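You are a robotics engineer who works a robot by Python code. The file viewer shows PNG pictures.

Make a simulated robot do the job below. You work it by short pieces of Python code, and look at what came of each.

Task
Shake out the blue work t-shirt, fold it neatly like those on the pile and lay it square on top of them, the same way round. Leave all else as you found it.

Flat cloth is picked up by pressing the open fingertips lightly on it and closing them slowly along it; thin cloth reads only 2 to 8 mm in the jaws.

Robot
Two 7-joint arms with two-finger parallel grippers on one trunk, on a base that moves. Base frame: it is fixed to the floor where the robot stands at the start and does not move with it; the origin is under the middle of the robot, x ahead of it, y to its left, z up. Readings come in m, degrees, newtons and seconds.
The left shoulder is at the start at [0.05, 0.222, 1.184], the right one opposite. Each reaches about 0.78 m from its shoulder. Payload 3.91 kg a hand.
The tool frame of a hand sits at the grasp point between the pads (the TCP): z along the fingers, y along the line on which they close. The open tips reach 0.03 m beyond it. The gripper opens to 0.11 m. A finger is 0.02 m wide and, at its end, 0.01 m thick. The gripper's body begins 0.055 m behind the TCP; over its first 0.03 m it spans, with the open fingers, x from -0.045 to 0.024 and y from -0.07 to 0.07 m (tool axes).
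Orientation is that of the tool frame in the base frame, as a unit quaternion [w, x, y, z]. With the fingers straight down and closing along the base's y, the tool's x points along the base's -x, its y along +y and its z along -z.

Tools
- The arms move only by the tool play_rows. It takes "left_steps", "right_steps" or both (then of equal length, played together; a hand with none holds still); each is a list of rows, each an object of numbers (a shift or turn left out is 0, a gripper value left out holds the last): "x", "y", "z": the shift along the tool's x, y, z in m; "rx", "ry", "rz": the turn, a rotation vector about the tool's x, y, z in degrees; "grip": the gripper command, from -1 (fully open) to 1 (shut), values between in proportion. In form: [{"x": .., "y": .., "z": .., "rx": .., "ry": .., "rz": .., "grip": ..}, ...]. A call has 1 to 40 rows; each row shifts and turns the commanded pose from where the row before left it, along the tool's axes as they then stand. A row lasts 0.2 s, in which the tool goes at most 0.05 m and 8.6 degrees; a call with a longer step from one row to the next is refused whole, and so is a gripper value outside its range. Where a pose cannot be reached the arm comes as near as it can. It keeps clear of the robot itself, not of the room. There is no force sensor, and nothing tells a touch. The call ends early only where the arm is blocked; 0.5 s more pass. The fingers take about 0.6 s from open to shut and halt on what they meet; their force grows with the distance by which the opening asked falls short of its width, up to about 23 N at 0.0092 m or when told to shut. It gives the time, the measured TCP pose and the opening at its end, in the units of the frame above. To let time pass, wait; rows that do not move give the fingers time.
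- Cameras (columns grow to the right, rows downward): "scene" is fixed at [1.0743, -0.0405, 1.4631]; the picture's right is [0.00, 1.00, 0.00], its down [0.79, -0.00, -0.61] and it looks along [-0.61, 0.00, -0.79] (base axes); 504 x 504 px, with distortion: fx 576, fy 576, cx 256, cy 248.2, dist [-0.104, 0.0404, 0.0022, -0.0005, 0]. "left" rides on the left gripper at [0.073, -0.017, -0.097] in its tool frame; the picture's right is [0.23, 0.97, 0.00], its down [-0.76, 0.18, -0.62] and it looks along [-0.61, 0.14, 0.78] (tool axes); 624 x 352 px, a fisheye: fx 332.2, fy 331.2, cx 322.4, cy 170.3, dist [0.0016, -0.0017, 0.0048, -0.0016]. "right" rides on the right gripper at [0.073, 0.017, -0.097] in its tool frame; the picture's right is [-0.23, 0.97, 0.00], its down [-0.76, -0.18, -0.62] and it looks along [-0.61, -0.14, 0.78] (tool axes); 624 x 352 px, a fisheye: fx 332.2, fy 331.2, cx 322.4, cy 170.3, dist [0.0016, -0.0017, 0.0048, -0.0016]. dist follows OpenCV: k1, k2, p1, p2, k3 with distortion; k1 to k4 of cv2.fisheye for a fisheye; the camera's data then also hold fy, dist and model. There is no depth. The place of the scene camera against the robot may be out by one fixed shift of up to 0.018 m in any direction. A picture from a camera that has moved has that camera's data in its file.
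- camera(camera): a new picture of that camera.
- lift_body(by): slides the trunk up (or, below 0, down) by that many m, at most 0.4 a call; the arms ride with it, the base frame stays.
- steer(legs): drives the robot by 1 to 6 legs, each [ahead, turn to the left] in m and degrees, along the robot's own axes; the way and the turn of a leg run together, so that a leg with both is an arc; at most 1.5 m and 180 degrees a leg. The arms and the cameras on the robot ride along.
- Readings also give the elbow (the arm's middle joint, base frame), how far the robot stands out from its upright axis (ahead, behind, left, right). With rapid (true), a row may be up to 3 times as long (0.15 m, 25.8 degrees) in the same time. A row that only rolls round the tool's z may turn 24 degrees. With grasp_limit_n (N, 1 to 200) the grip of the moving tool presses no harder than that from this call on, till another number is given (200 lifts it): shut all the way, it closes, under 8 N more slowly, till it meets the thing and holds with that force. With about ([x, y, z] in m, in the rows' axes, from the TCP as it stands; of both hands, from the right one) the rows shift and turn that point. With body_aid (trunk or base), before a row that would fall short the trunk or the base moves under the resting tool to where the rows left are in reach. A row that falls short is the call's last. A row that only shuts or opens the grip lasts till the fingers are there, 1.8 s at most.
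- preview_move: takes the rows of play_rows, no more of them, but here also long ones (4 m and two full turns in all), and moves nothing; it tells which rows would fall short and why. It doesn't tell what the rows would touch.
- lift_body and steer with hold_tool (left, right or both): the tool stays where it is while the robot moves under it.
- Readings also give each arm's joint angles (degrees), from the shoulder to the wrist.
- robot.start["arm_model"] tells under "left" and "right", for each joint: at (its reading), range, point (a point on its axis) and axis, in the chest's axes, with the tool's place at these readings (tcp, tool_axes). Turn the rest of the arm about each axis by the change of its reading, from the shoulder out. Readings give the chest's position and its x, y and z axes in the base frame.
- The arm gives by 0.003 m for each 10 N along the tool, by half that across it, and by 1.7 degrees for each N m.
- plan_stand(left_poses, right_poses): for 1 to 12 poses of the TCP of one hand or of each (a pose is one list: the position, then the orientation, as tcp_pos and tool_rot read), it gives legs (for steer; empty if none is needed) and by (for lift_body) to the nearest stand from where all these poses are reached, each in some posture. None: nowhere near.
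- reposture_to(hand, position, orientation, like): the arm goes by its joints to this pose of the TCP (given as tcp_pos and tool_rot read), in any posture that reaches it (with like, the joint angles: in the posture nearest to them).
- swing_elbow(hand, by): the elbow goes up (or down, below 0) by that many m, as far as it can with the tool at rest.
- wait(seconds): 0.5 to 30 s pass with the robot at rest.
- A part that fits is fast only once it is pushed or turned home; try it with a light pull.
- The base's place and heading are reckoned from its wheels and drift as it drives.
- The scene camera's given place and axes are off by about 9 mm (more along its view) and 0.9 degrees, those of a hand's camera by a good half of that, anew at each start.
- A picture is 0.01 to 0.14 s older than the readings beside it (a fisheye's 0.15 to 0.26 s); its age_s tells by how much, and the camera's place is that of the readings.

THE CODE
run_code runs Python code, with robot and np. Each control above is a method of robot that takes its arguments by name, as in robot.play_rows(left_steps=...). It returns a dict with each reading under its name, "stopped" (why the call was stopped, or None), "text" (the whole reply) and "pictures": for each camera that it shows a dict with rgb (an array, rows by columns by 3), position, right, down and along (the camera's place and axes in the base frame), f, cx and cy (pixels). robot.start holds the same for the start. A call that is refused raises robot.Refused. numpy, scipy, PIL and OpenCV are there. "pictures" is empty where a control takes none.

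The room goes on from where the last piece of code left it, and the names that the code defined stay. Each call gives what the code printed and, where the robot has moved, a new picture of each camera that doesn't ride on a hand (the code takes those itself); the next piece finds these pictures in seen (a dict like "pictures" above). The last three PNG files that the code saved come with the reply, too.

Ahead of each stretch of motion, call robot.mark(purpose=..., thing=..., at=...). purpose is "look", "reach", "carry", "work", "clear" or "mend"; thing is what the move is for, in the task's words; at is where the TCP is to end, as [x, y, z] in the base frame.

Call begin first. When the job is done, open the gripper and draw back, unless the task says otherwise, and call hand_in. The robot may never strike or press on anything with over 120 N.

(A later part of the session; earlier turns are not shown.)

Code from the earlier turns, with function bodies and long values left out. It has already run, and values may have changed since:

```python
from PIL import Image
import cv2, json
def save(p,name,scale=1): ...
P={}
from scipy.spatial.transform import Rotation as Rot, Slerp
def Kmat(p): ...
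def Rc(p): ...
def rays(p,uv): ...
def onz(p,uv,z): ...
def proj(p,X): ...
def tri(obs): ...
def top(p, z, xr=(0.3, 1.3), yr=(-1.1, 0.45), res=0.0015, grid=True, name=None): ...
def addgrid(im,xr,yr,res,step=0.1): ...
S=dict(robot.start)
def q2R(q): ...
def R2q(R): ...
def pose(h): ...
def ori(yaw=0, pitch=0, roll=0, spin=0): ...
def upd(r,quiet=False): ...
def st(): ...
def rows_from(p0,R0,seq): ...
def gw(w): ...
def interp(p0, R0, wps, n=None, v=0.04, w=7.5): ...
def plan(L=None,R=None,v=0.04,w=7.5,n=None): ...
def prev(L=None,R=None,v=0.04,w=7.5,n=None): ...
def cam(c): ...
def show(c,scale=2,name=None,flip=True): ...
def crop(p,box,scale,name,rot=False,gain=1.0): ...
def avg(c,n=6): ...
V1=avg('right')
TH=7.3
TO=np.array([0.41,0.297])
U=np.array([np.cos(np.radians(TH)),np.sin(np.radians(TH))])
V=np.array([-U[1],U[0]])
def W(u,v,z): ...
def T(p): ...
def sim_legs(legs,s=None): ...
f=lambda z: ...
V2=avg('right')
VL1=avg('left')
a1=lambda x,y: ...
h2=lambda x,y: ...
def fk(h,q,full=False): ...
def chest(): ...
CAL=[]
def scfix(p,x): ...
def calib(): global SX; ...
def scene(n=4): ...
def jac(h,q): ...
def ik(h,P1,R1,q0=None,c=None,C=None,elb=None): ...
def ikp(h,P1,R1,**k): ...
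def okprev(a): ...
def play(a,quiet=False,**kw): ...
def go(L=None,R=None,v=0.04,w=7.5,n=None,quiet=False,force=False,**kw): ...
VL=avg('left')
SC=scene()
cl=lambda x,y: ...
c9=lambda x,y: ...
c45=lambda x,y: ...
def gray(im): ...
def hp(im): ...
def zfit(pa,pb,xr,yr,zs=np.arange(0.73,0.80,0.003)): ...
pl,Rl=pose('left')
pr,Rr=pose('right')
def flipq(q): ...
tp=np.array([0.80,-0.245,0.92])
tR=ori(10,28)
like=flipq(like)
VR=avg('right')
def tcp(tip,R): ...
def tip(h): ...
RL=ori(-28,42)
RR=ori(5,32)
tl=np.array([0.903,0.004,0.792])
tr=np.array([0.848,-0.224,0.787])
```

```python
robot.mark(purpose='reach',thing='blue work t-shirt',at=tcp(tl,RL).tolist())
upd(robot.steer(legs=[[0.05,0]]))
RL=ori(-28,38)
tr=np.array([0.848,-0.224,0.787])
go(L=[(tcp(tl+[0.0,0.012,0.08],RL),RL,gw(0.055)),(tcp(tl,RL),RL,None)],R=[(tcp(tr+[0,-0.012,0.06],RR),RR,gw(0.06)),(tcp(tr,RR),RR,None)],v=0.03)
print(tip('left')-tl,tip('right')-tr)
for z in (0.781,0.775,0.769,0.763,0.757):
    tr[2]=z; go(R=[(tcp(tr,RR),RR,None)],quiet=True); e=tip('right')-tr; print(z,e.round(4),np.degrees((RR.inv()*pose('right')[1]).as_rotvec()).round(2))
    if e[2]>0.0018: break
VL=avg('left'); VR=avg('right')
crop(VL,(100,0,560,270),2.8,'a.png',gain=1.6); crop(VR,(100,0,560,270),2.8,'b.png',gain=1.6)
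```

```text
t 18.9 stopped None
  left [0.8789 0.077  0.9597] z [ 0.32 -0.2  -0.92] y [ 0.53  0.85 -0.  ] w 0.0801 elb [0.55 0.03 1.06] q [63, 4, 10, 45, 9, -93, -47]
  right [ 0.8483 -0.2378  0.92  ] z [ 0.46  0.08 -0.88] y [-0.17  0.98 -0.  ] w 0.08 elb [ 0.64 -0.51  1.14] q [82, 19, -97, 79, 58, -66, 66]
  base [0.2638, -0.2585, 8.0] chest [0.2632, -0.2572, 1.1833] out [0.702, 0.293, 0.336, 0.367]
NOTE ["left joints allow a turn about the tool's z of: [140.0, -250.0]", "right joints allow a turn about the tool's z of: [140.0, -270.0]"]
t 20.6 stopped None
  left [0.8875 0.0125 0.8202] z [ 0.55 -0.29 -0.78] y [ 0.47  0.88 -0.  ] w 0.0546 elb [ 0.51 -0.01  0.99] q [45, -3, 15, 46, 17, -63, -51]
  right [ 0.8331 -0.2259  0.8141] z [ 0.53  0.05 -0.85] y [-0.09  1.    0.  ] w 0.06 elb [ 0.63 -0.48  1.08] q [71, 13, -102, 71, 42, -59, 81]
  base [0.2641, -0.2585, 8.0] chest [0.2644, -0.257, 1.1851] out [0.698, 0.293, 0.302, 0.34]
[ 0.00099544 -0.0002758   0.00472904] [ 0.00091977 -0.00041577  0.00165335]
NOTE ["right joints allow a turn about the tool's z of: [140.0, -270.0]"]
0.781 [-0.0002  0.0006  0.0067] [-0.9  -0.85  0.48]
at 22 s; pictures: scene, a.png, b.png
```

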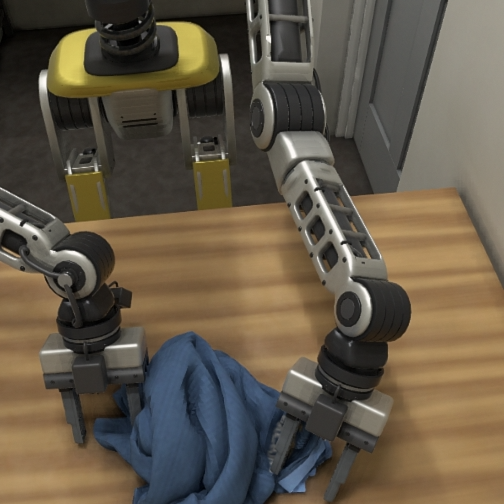

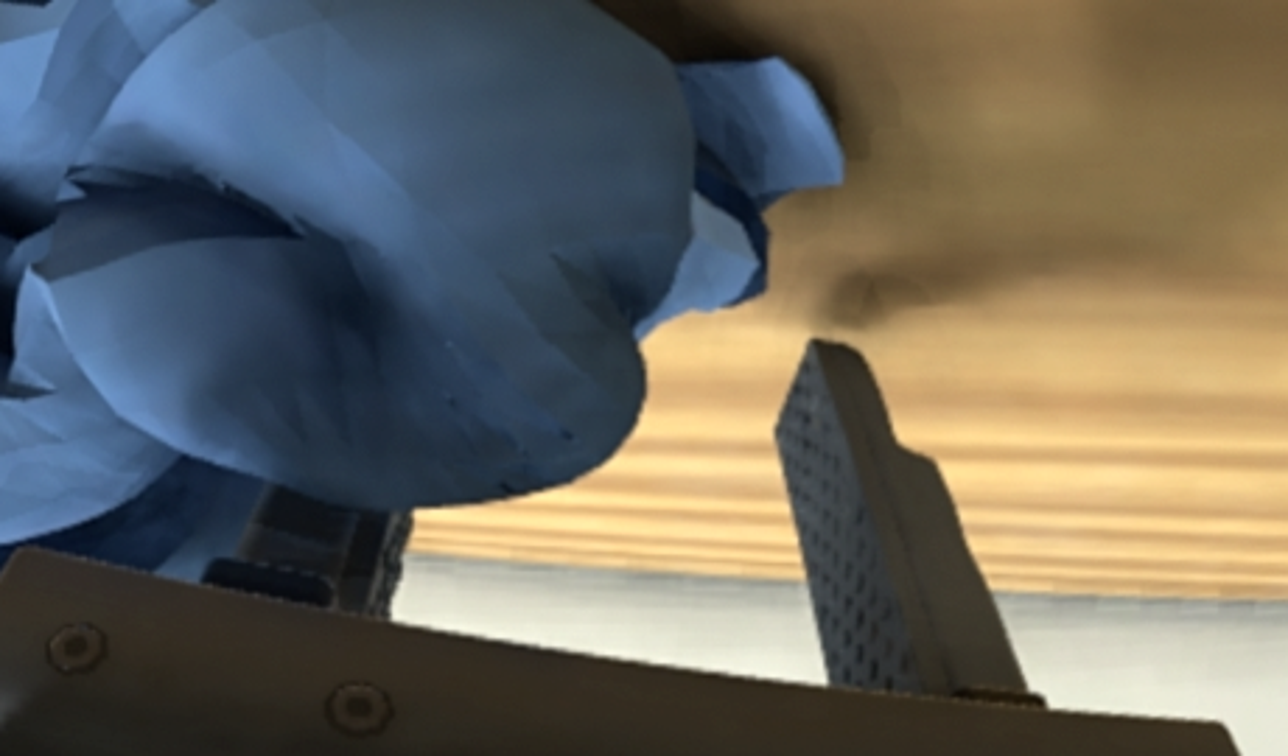

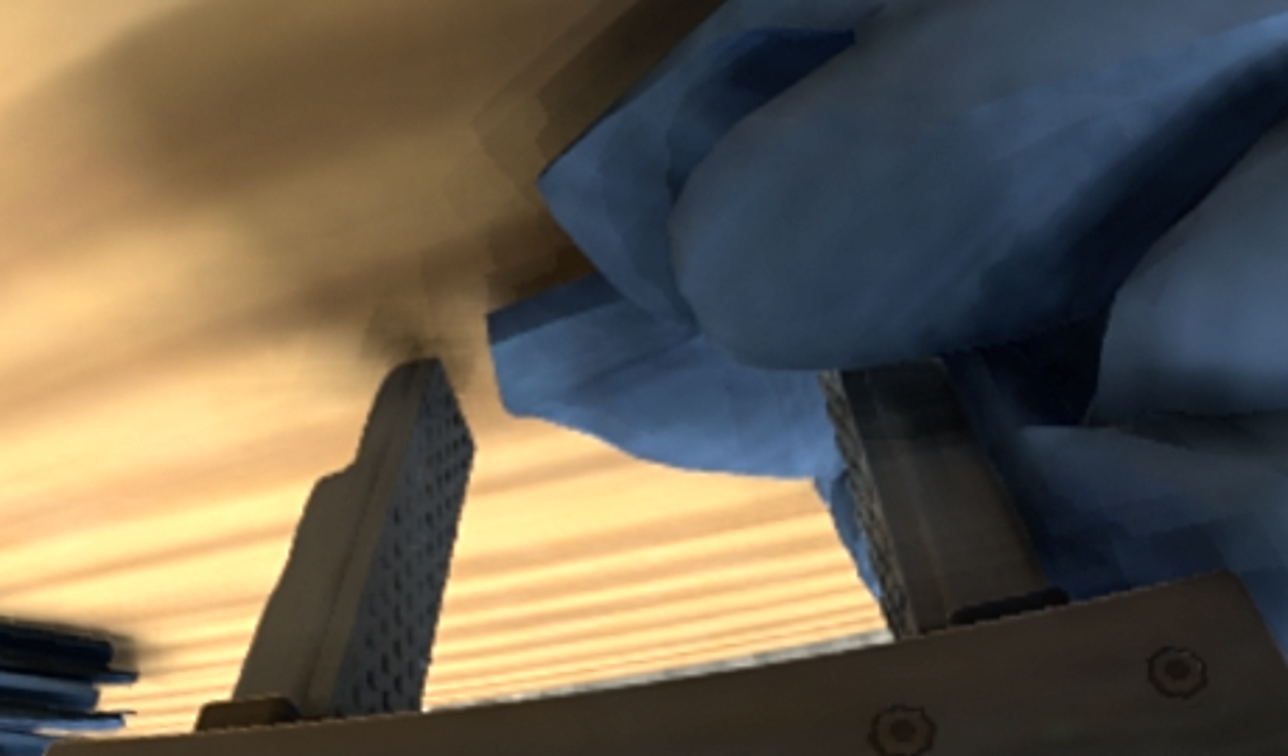

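```python
ZT=0.783
def play(a,quiet=False,**kw):
    N=len(next(iter(a.values())))
    for i in range(0,N,40):
        r=robot.play_rows(**{k:x[i:i+40] for k,x in a.items()},**kw)
        upd(r,True)
        extra=[l for l in r['text'].split('\n') if not any(l.startswith(k) for k in('time','left_','right_','trunk','robot x','stands','chest','left joints','right joints'))]
        if extra: print('NOTE',extra)
        if r['stopped']: print('STOP',r['stopped']); break
    if not quiet: st()
    return r
def close(hands,n=5,dz=0.0):
    a={}
    for h in hands:
        g0=gw(S[h+'_width']); p,R=pose(h)
        seq=[(p+[0,0,dz*(i+1)/n],R,g0+(1-g0)*(i+1)/n) for i in range(n)]+[(p+[0,0,dz],R,1.0)]
        a[h+'_steps']=rows_from(p,R,seq)
    return play(a,True)
robot.mark(purpose='work',thing='blue work t-shirt',at=[0.74,0.03,1.08])
close(['left','right'],dz=-0.001); print(S['left_width'],S['right_width'])
go(L=[(pose('left')[0]+[-0.01,0.005,0.08],None,1),((0.74,0.03,1.08),ori(-10,45),1)],R=[(pose('right')[0]+[-0.01,-0.03,0.05],None,1),((0.76,-0.33,1.05),ori(15,45),1)])
VL=avg('left'); VR=avg('right'); SC=scene()
save(VL,'a.png',2); save(VR,'b.png',2); save(SC,'c.png',2)
```

```text
0.0032 0.0064
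t 31.5 stopped None
  left [0.7393 0.0288 1.0753] z [ 0.69 -0.12 -0.72] y [0.18 0.98 0.  ] w 0.0034 elb [ 0.49 -0.04  0.97] q [39, -10, 14, 118, 4, -115, -26]
  right [ 0.7642 -0.3293  1.0448] z [ 0.67  0.17 -0.72] y [-0.26  0.97 -0.01] w 0.0048 elb [ 0.59 -0.64  1.2 ] q [94, 48, -96, 124, 49, -73, 77]
  base [0.2641, -0.2585, 8.0] chest [0.2656, -0.2566, 1.1828] out [0.54, 0.293, 0.304, 0.491]
at 33 s; pictures: scene, a.png, b.png, c.png
```

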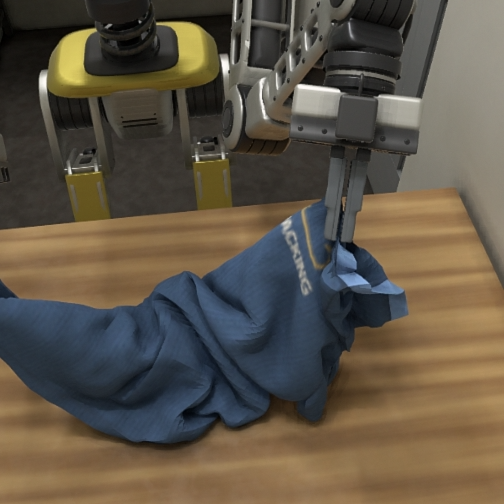

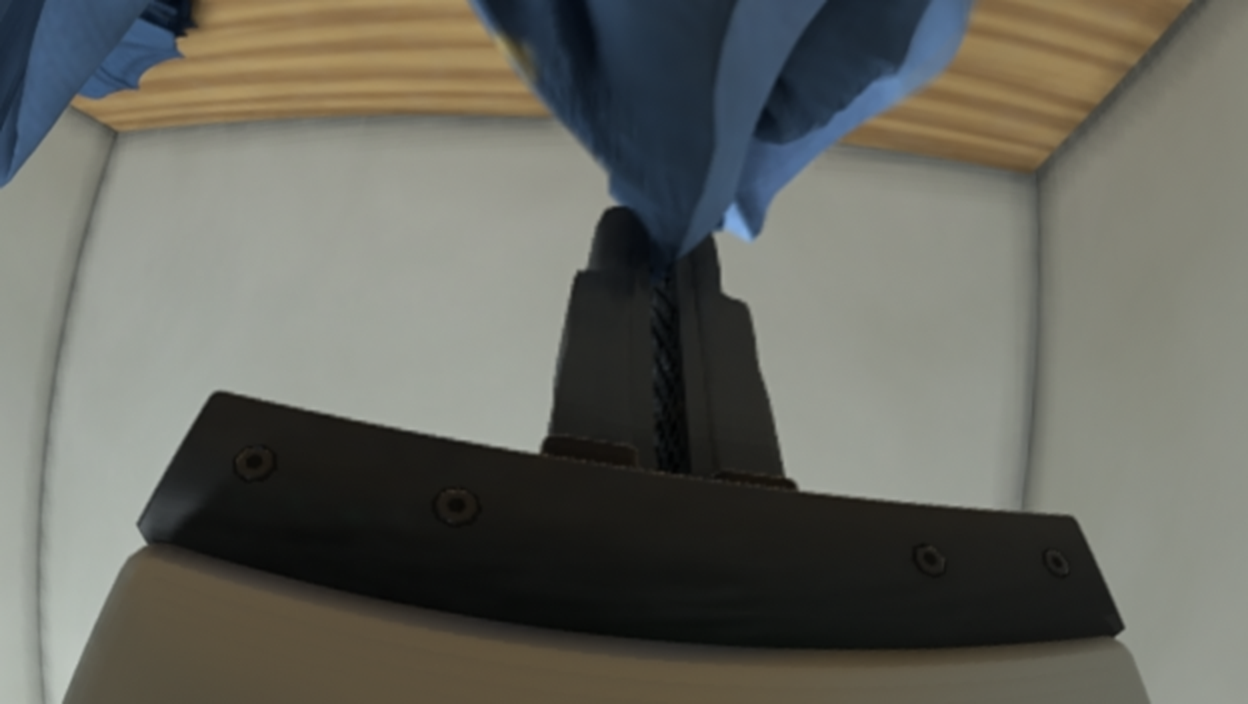

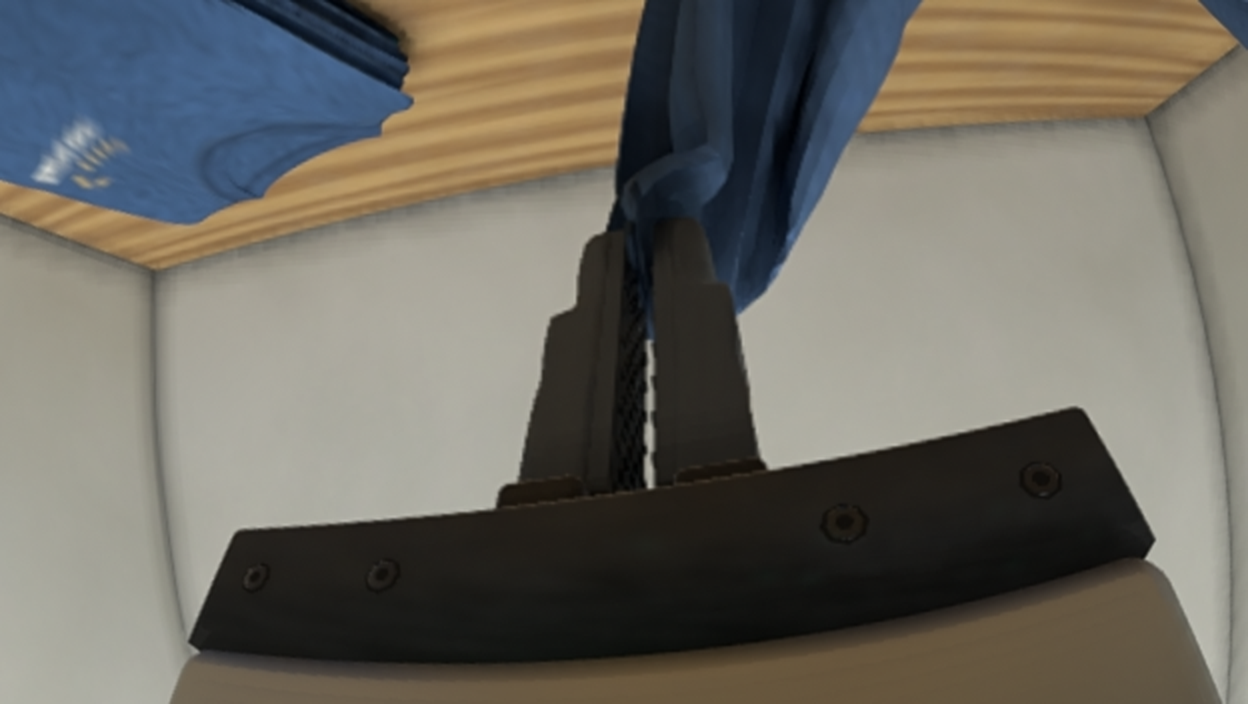

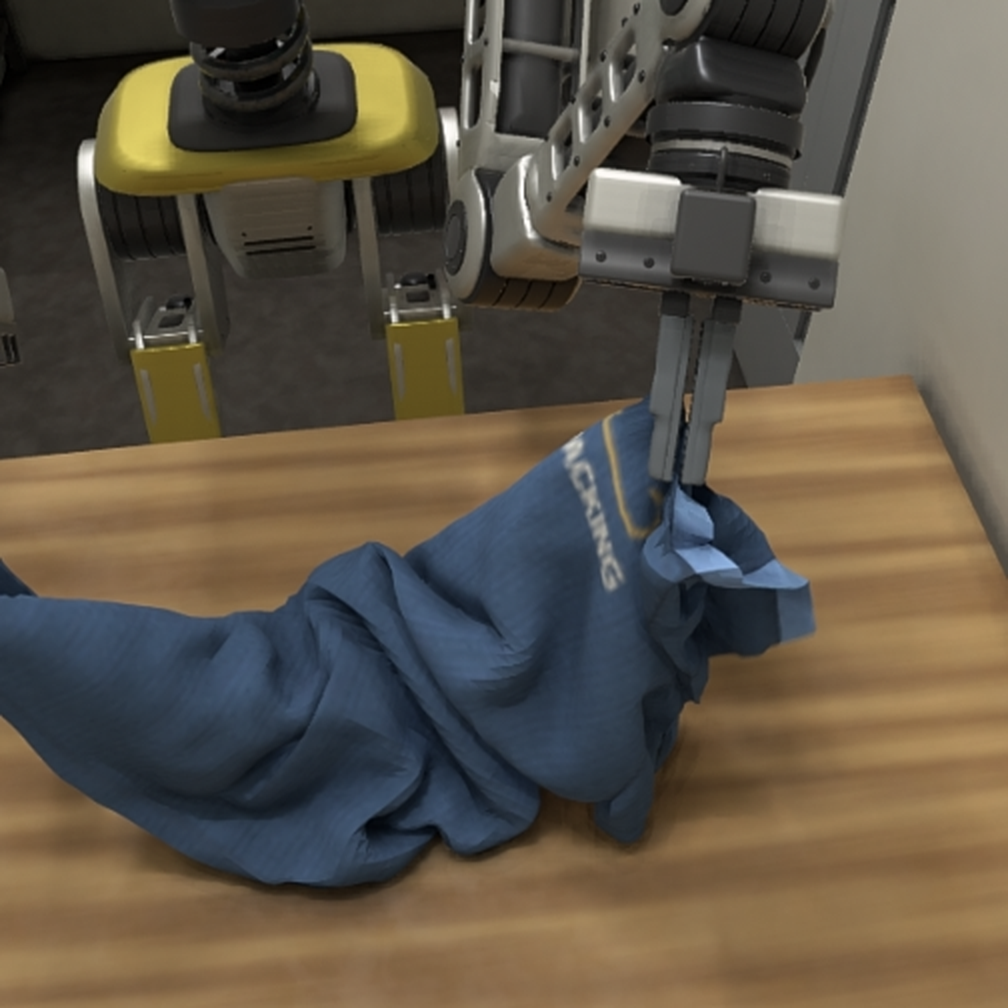

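```python
robot.mark(purpose='work',thing='blue work t-shirt',at=[0.70,0.11,1.27])
go(L=[((0.70,0.11,1.27),ori(-15,80),1)],R=[((0.74,-0.43,1.27),ori(30,80),1)])
def allv(s=2):
    global VL,VR,SC
    VL=avg('left',3); VR=avg('right',3); SC=scene(3)
    Image.fromarray(np.vstack([VL['rgb'][::-1,::-1],VR['rgb'][::-1,::-1]])).resize((1248,1408),Image.LANCZOS).save('a.png'); crop(SC,(0,0,504,504),s,'c.png',gain=1.25)
allv()
```

```text
t 35.0 stopped None
  left [0.6997 0.1092 1.2699] z [ 0.96 -0.24 -0.17] y [0.25 0.97 0.  ] w 0.0034 elb [0.5  0.09 1.02] q [51, 16, 23, 121, 47, -101, -10]
  right [ 0.7366 -0.4285  1.2709] z [ 0.85  0.49 -0.17] y [-0.5   0.87 -0.01] w 0.0046 elb [ 0.43 -0.75  1.2 ] q [110, 84, -81, 135, 60, -43, 49]
  base [0.2641, -0.2585, 8.0] chest [0.2653, -0.2566, 1.1826] out [0.516, 0.293, 0.419, 0.579]
at 36 s; pictures: scene, a.png, c.png
```

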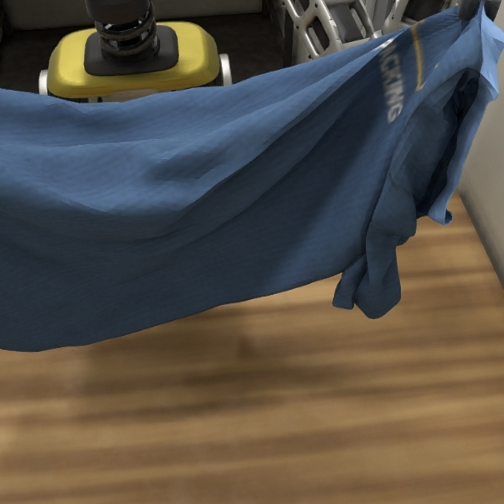

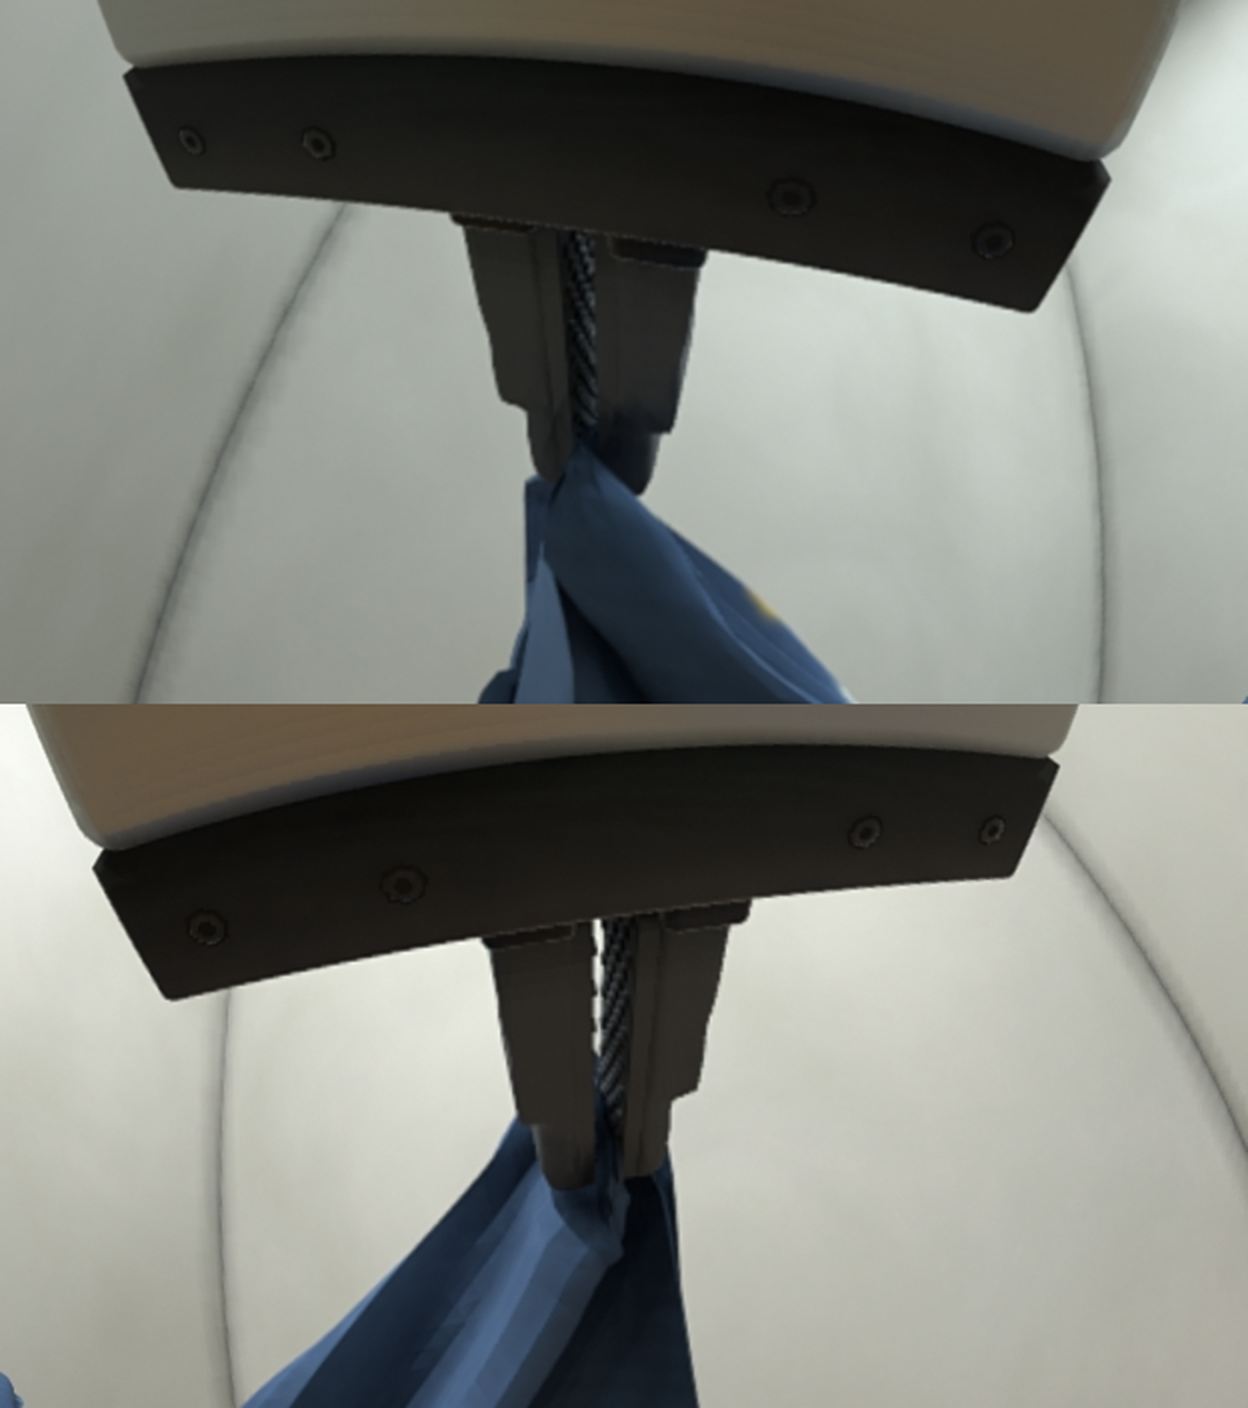

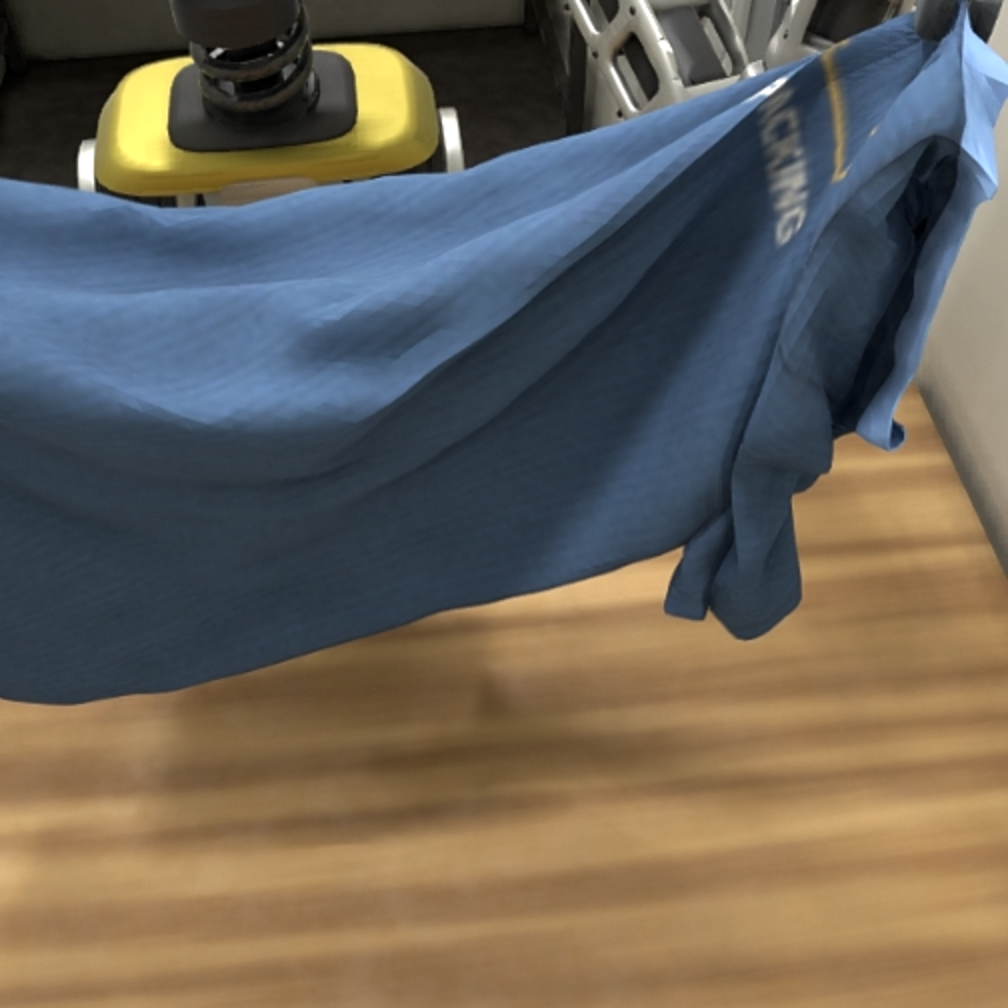

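```python
def offs(hands,ds,pitches=None):
    a={}
    for h in hands:
        p,R=pose(h); seq=[]
        for i,d in enumerate(ds):
            dp=0 if pitches is None else pitches[i]
            seq.append((p+np.array([d[0]*U[0]+d[1]*V[0],d[0]*U[1]+d[1]*V[1],d[2]]),R*Rot.from_euler('y',-dp,degrees=True) if False else Rot.from_rotvec(-np.radians(dp)*np.array([V[0],V[1],0]))*R,None))
        a[h+'_steps']=rows_from(p,R,seq)
    return a
ds=[(0.06,0,0.12),(0.06,0,0.12),(0,0,0),(0,0,0),(0.06,0,0.12),(0.06,0,0.12),(0,0,0),(0,0,0),(0.06,0,0.12),(0.06,0,0.12),(0.08,0,-0.01),(0.08,0,-0.01)]
ps=[15,15,0,0,15,15,0,0,15,15,0,0]
a=offs(['left','right'],ds,ps)
if okprev(a):
    robot.mark(purpose='work',thing='blue work t-shirt',at=(pose('left')[0]+[0.08,0.01,-0.01]).tolist())
    play(a,rapid=True)
    allv()
```

```text
t 39.7 stopped None
  left [0.7787 0.1172 1.2611] z [ 0.96 -0.24 -0.17] y [0.25 0.97 0.01] w 0.0034 elb [0.51 0.08 1.03] q [53, 15, 17, 106, 42, -89, -18]
  right [ 0.8164 -0.4211  1.2553] z [ 0.86  0.49 -0.17] y [-0.5   0.87 -0.  ] w 0.0046 elb [ 0.48 -0.73  1.21] q [103, 74, -83, 120, 55, -36, 47]
  base [0.264, -0.2585, 8.0] chest [0.2657, -0.2565, 1.1824] out [0.594, 0.293, 0.42, 0.566]
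at 41 s; pictures: scene, a.png, c.png
```

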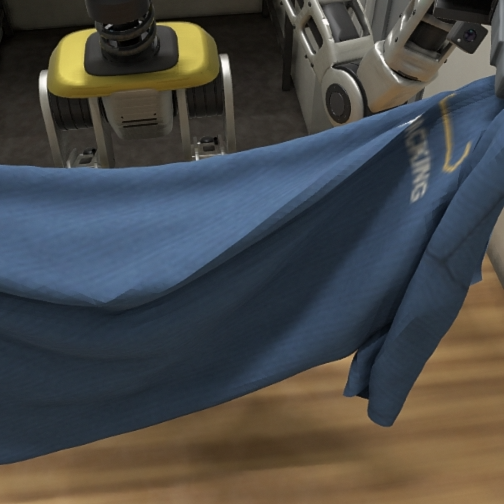

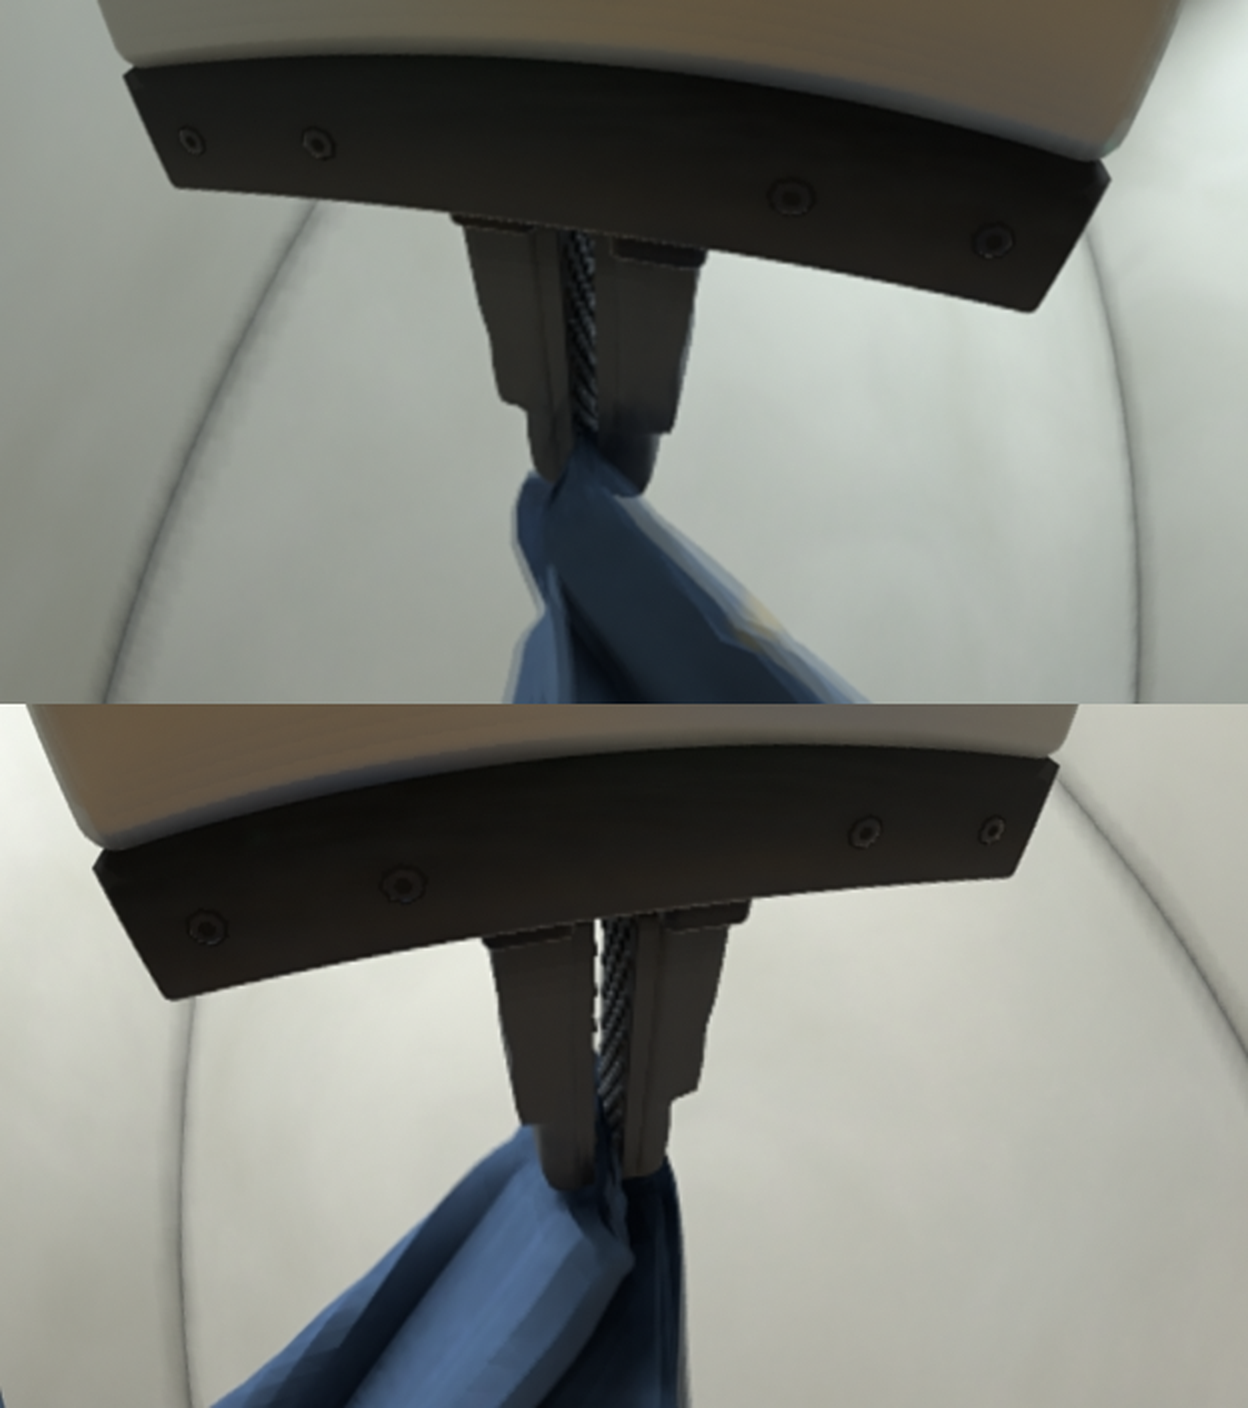

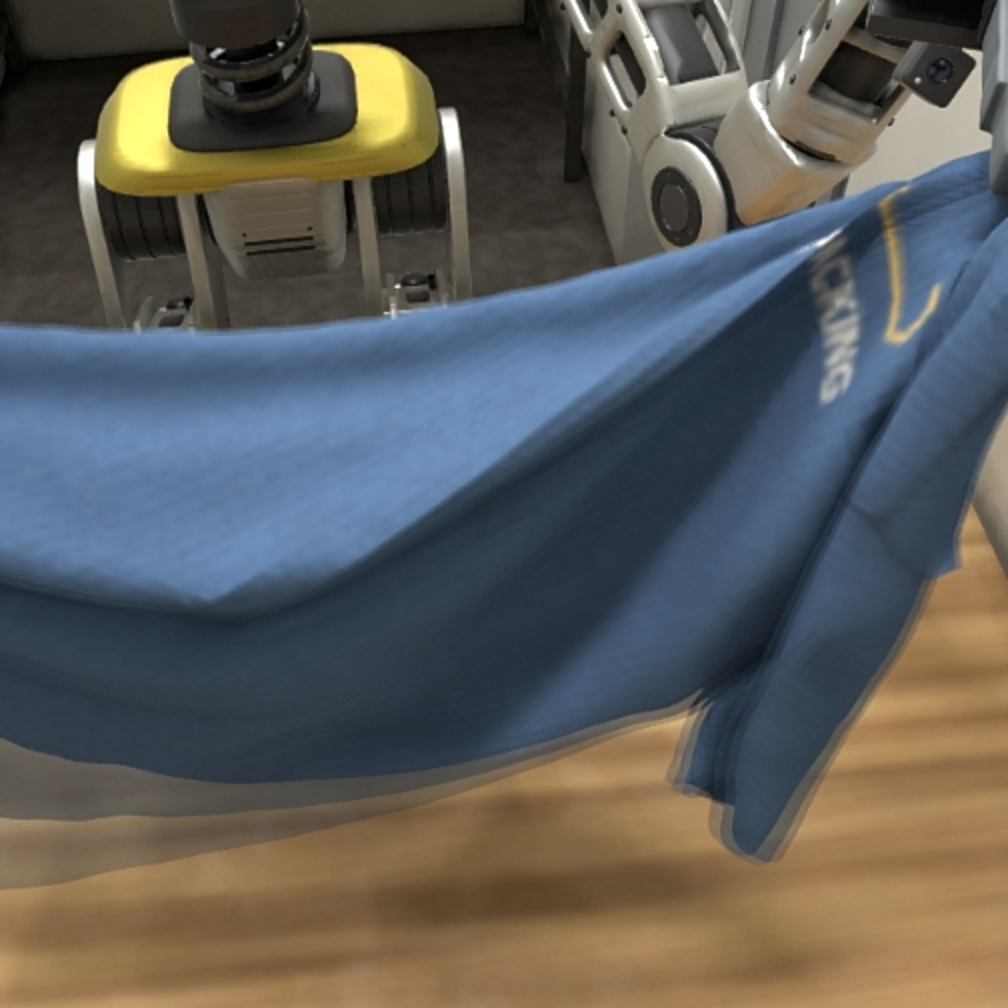

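```python
print(T(tip('left')),T(tip('right')))
def TP(u,v,z,yaw=0,pitch=0,roll=0,spin=0,g=None):
    R=ori(TH+yaw,pitch,roll,spin); return (tcp(W(u,v,z),R),R,g)
Lw=[TP(0.45,-0.20,1.16,-15,75),TP(0.30,-0.19,0.97,-15,62),TP(0.14,-0.19,0.83,-15,38),TP(0.11,-0.19,0.805,-15,35)]
Rw=[TP(0.45,-0.72,1.16,15,75),TP(0.30,-0.715,0.97,15,55),TP(0.14,-0.715,0.83,15,25),TP(0.11,-0.715,0.805,15,20)]
prev(Lw,Rw)
```

```text
[ 0.37037001 -0.23608919  1.25612746] [ 0.33918305 -0.75263079  1.25019279]
17 rows: every row is in reach
at 44 s; pictures: scene
```

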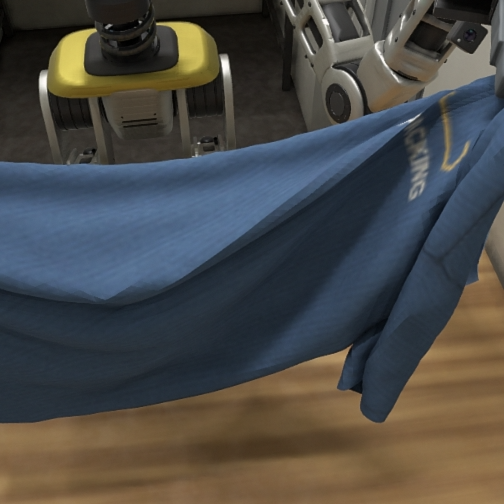

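```python
robot.mark(purpose='carry',thing='blue work t-shirt',at=Lw[-1][0].tolist())
go(Lw,Rw)
allv()
```

```text
t 47.4 stopped None
  left [0.526  0.1261 0.8279] z [ 0.56 -0.08 -0.82] y [ 0.14  0.99 -0.  ] w 0.0031 elb [ 0.18 -0.01  0.91] q [-22, 5, 32, 128, 38, -82, -36]
  right [ 0.6006 -0.4002  0.8372] z [ 0.32  0.13 -0.94] y [-0.38  0.92 -0.  ] w 0.0045 elb [ 0.53 -0.7   1.11] q [66, 61, -108, 135, 33, -66, 74]
  base [0.2641, -0.2585, 8.0] chest [0.2654, -0.2566, 1.1827] out [0.339, 0.293, 0.422, 0.535]
at 48 s; pictures: scene, a.png, c.png
```

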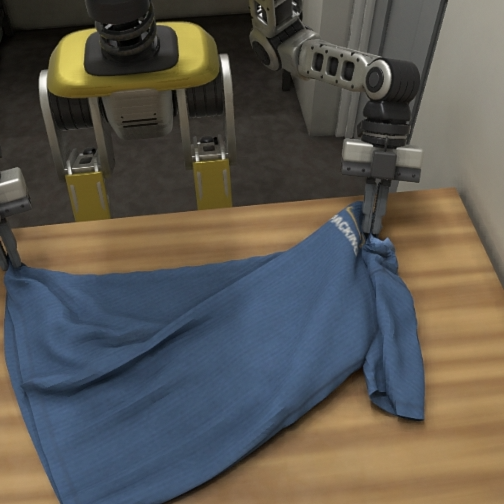

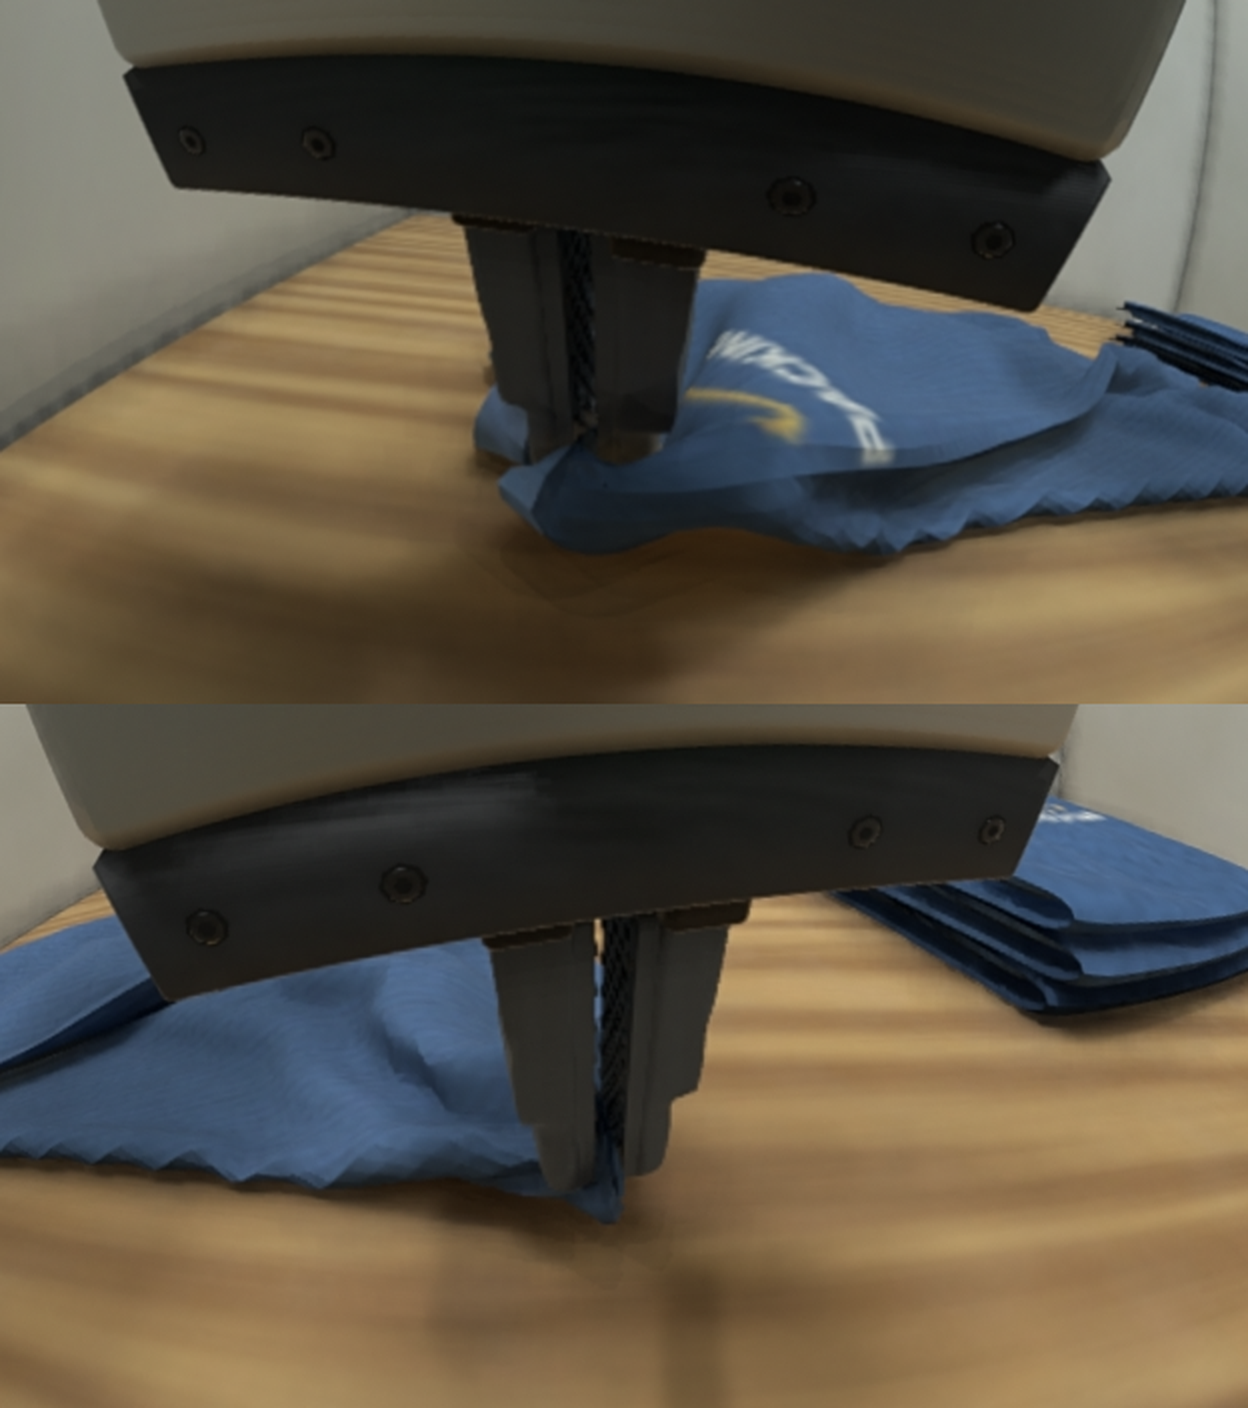

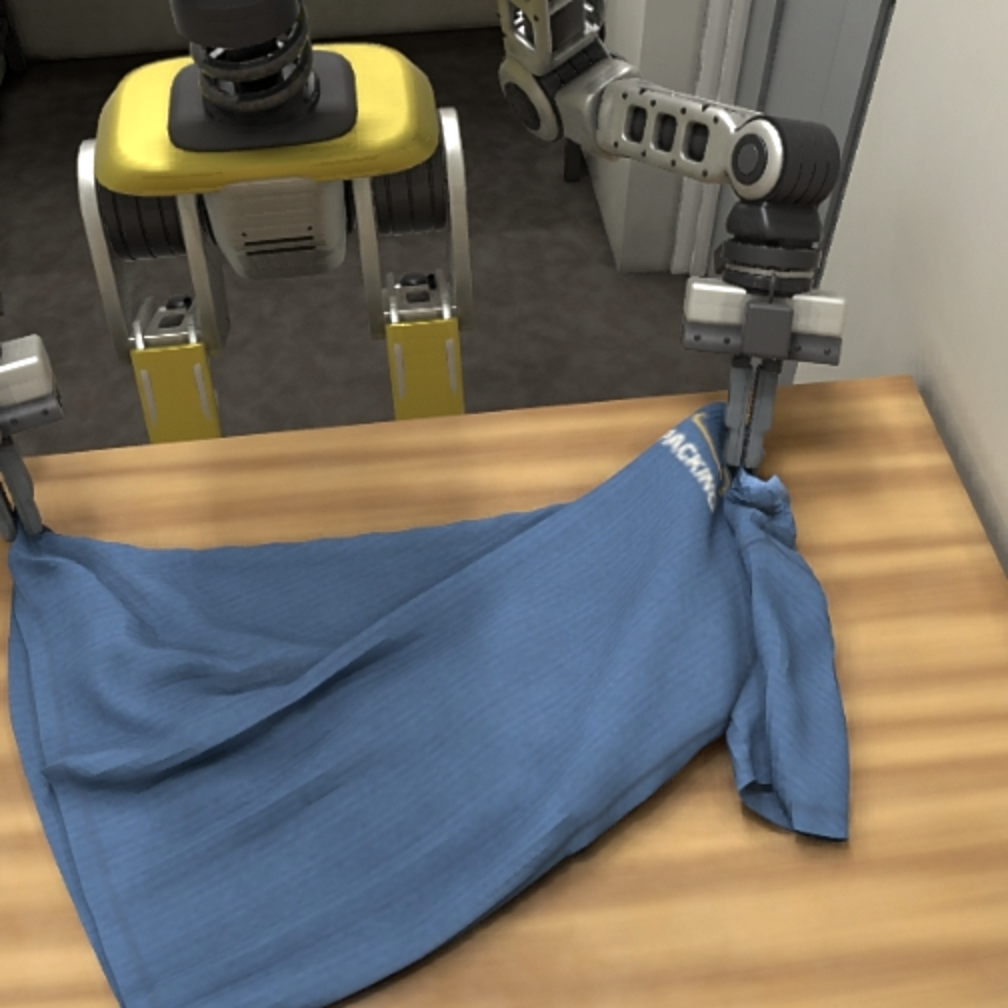

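```python
def topT(p,z=None,ur=(-0.1,0.75),vr=(-1.0,0.05),res=0.001,grid=True,name=None,gain=1.2):
    z=ZT+0.005 if z is None else z
    us=np.arange(ur[1],ur[0],-res); vs=np.arange(vr[1],vr[0],-res)
    Vv,Uu=np.meshgrid(vs,us)
    X=np.stack([TO[0]+Uu*U[0]+Vv*V[0],TO[1]+Uu*U[1]+Vv*V[1],np.full(Uu.shape,z)],-1)
    uv=proj(p,X.reshape(-1,3)).reshape(*Uu.shape,2).astype(np.float32)
    im=cv2.remap(np.clip(p['rgb']*gain,0,255).astype(np.uint8),uv[...,0],uv[...,1],cv2.INTER_CUBIC)
    if grid: im=addgrid(im,ur,vr,res)
    if name: Image.fromarray(im).save(name)
    return im
SC=scene(6)
for h in('left','right'): print(h,proj(SC,tip(h)).round(1))
topT(SC,name='a.png',ur=(-0.05,0.6),vr=(-0.85,0.05),res=0.0008)
crop(SC,(310,170,450,430),5,'b.png',gain=1.5)
```

```text
left [[373.8 233. ]]
right [[ 15.1 265.7]]
at 48 s; pictures: a.png, b.png
```

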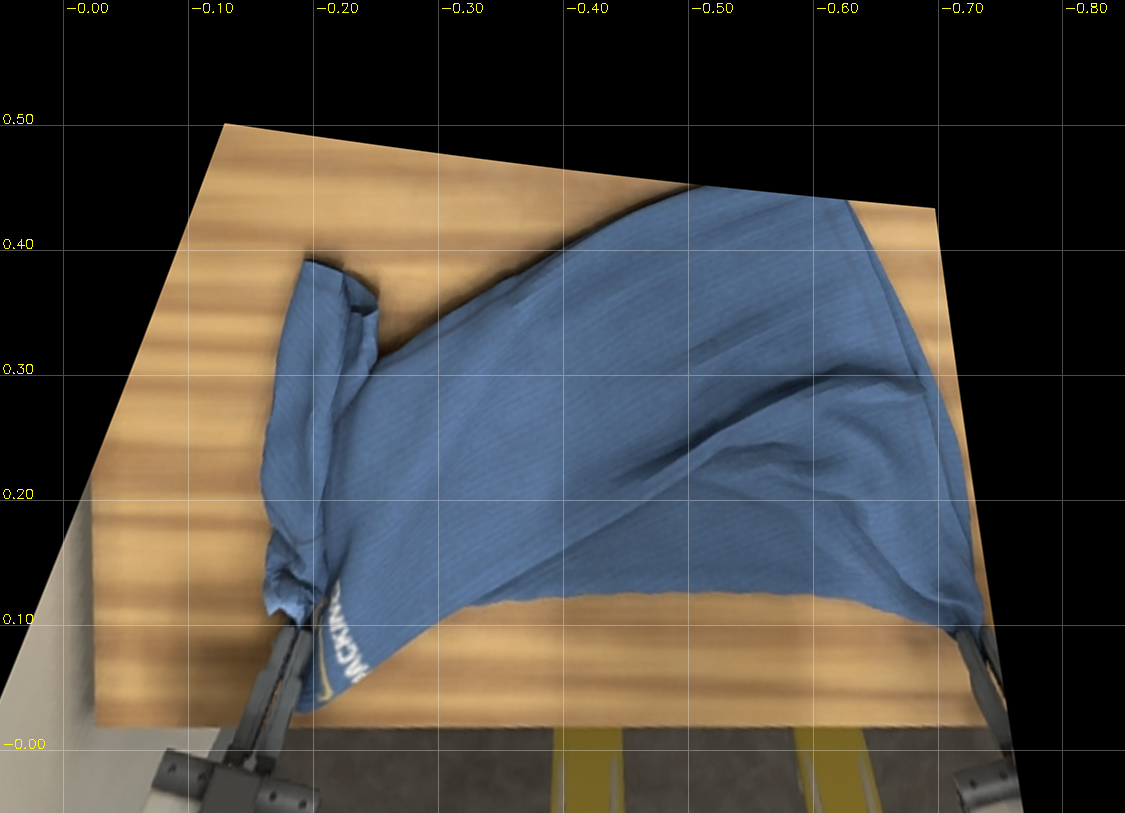

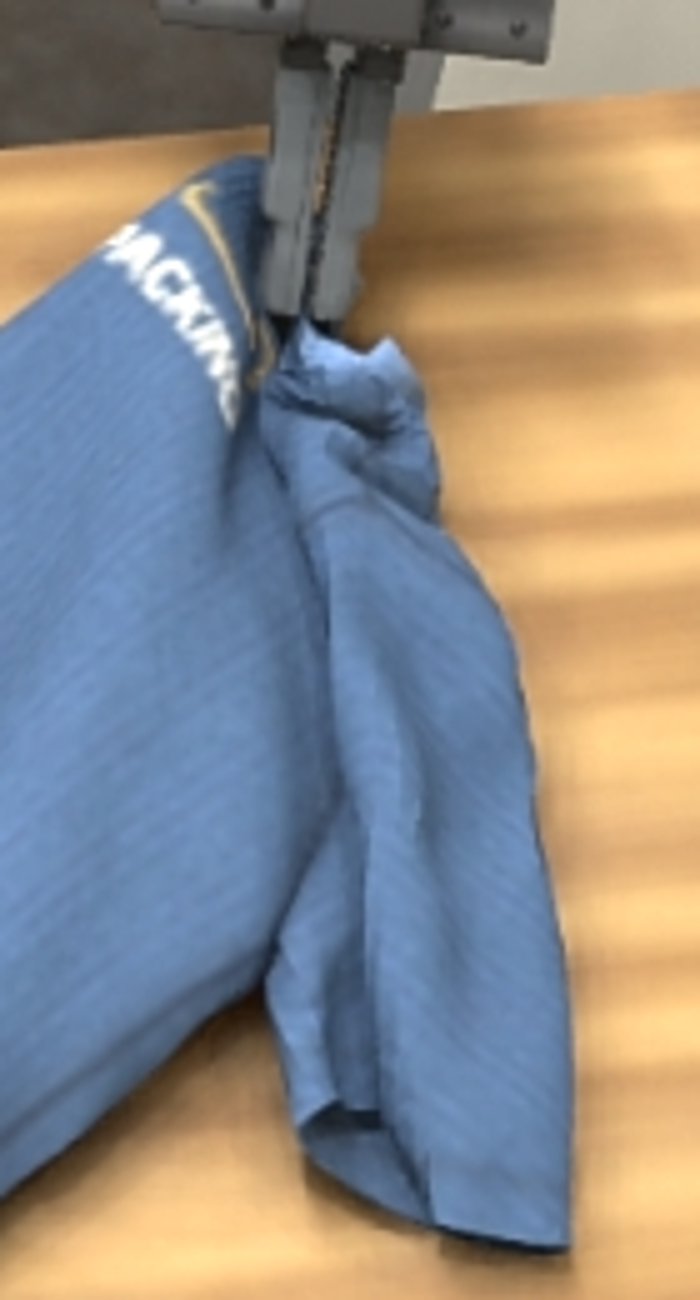

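```python
Lw=[TP(0.11,-0.187,0.812,-15,35,g=gw(0.03)),TP(0.108,-0.185,0.825,-15,35,g=gw(0.035)),TP(0.10,-0.18,0.875,-10,28,g=gw(0.045))]
Rw=[TP(0.11,-0.717,0.812,15,20,g=gw(0.03)),TP(0.11,-0.72,0.83,15,20,g=gw(0.035)),TP(0.41,-0.63,0.93,15,22,g=gw(0.06))]
a=plan(Lw,Rw,n=[2,1,9])
if okprev(a):
    robot.mark(purpose='reach',thing='blue work t-shirt',at=Rw[-1][0].tolist())
    play(a); allv()
    i1=topT(VR,ur=(0.35,0.7),vr=(-0.8,-0.4),res=0.0006,name='b.png')
```

```text
t 50.7 stopped None
  left [0.5185 0.1322 0.9058] z [ 0.47 -0.02 -0.88] y [0.05 1.   0.  ] w 0.0446 elb [0.21 0.05 0.9 ] q [-15, 14, 33, 138, 37, -103, -19]
  right [ 0.8869 -0.2824  0.9582] z [ 0.35  0.15 -0.93] y [-0.38  0.93  0.  ] w 0.0595 elb [ 0.64 -0.53  1.16] q [85, 24, -91, 69, 74, -67, 35]
  base [0.2641, -0.2585, 8.0] chest [0.2651, -0.2573, 1.1828] out [0.641, 0.293, 0.417, 0.385]
at 51 s; pictures: scene, a.png, c.png, b.png
```

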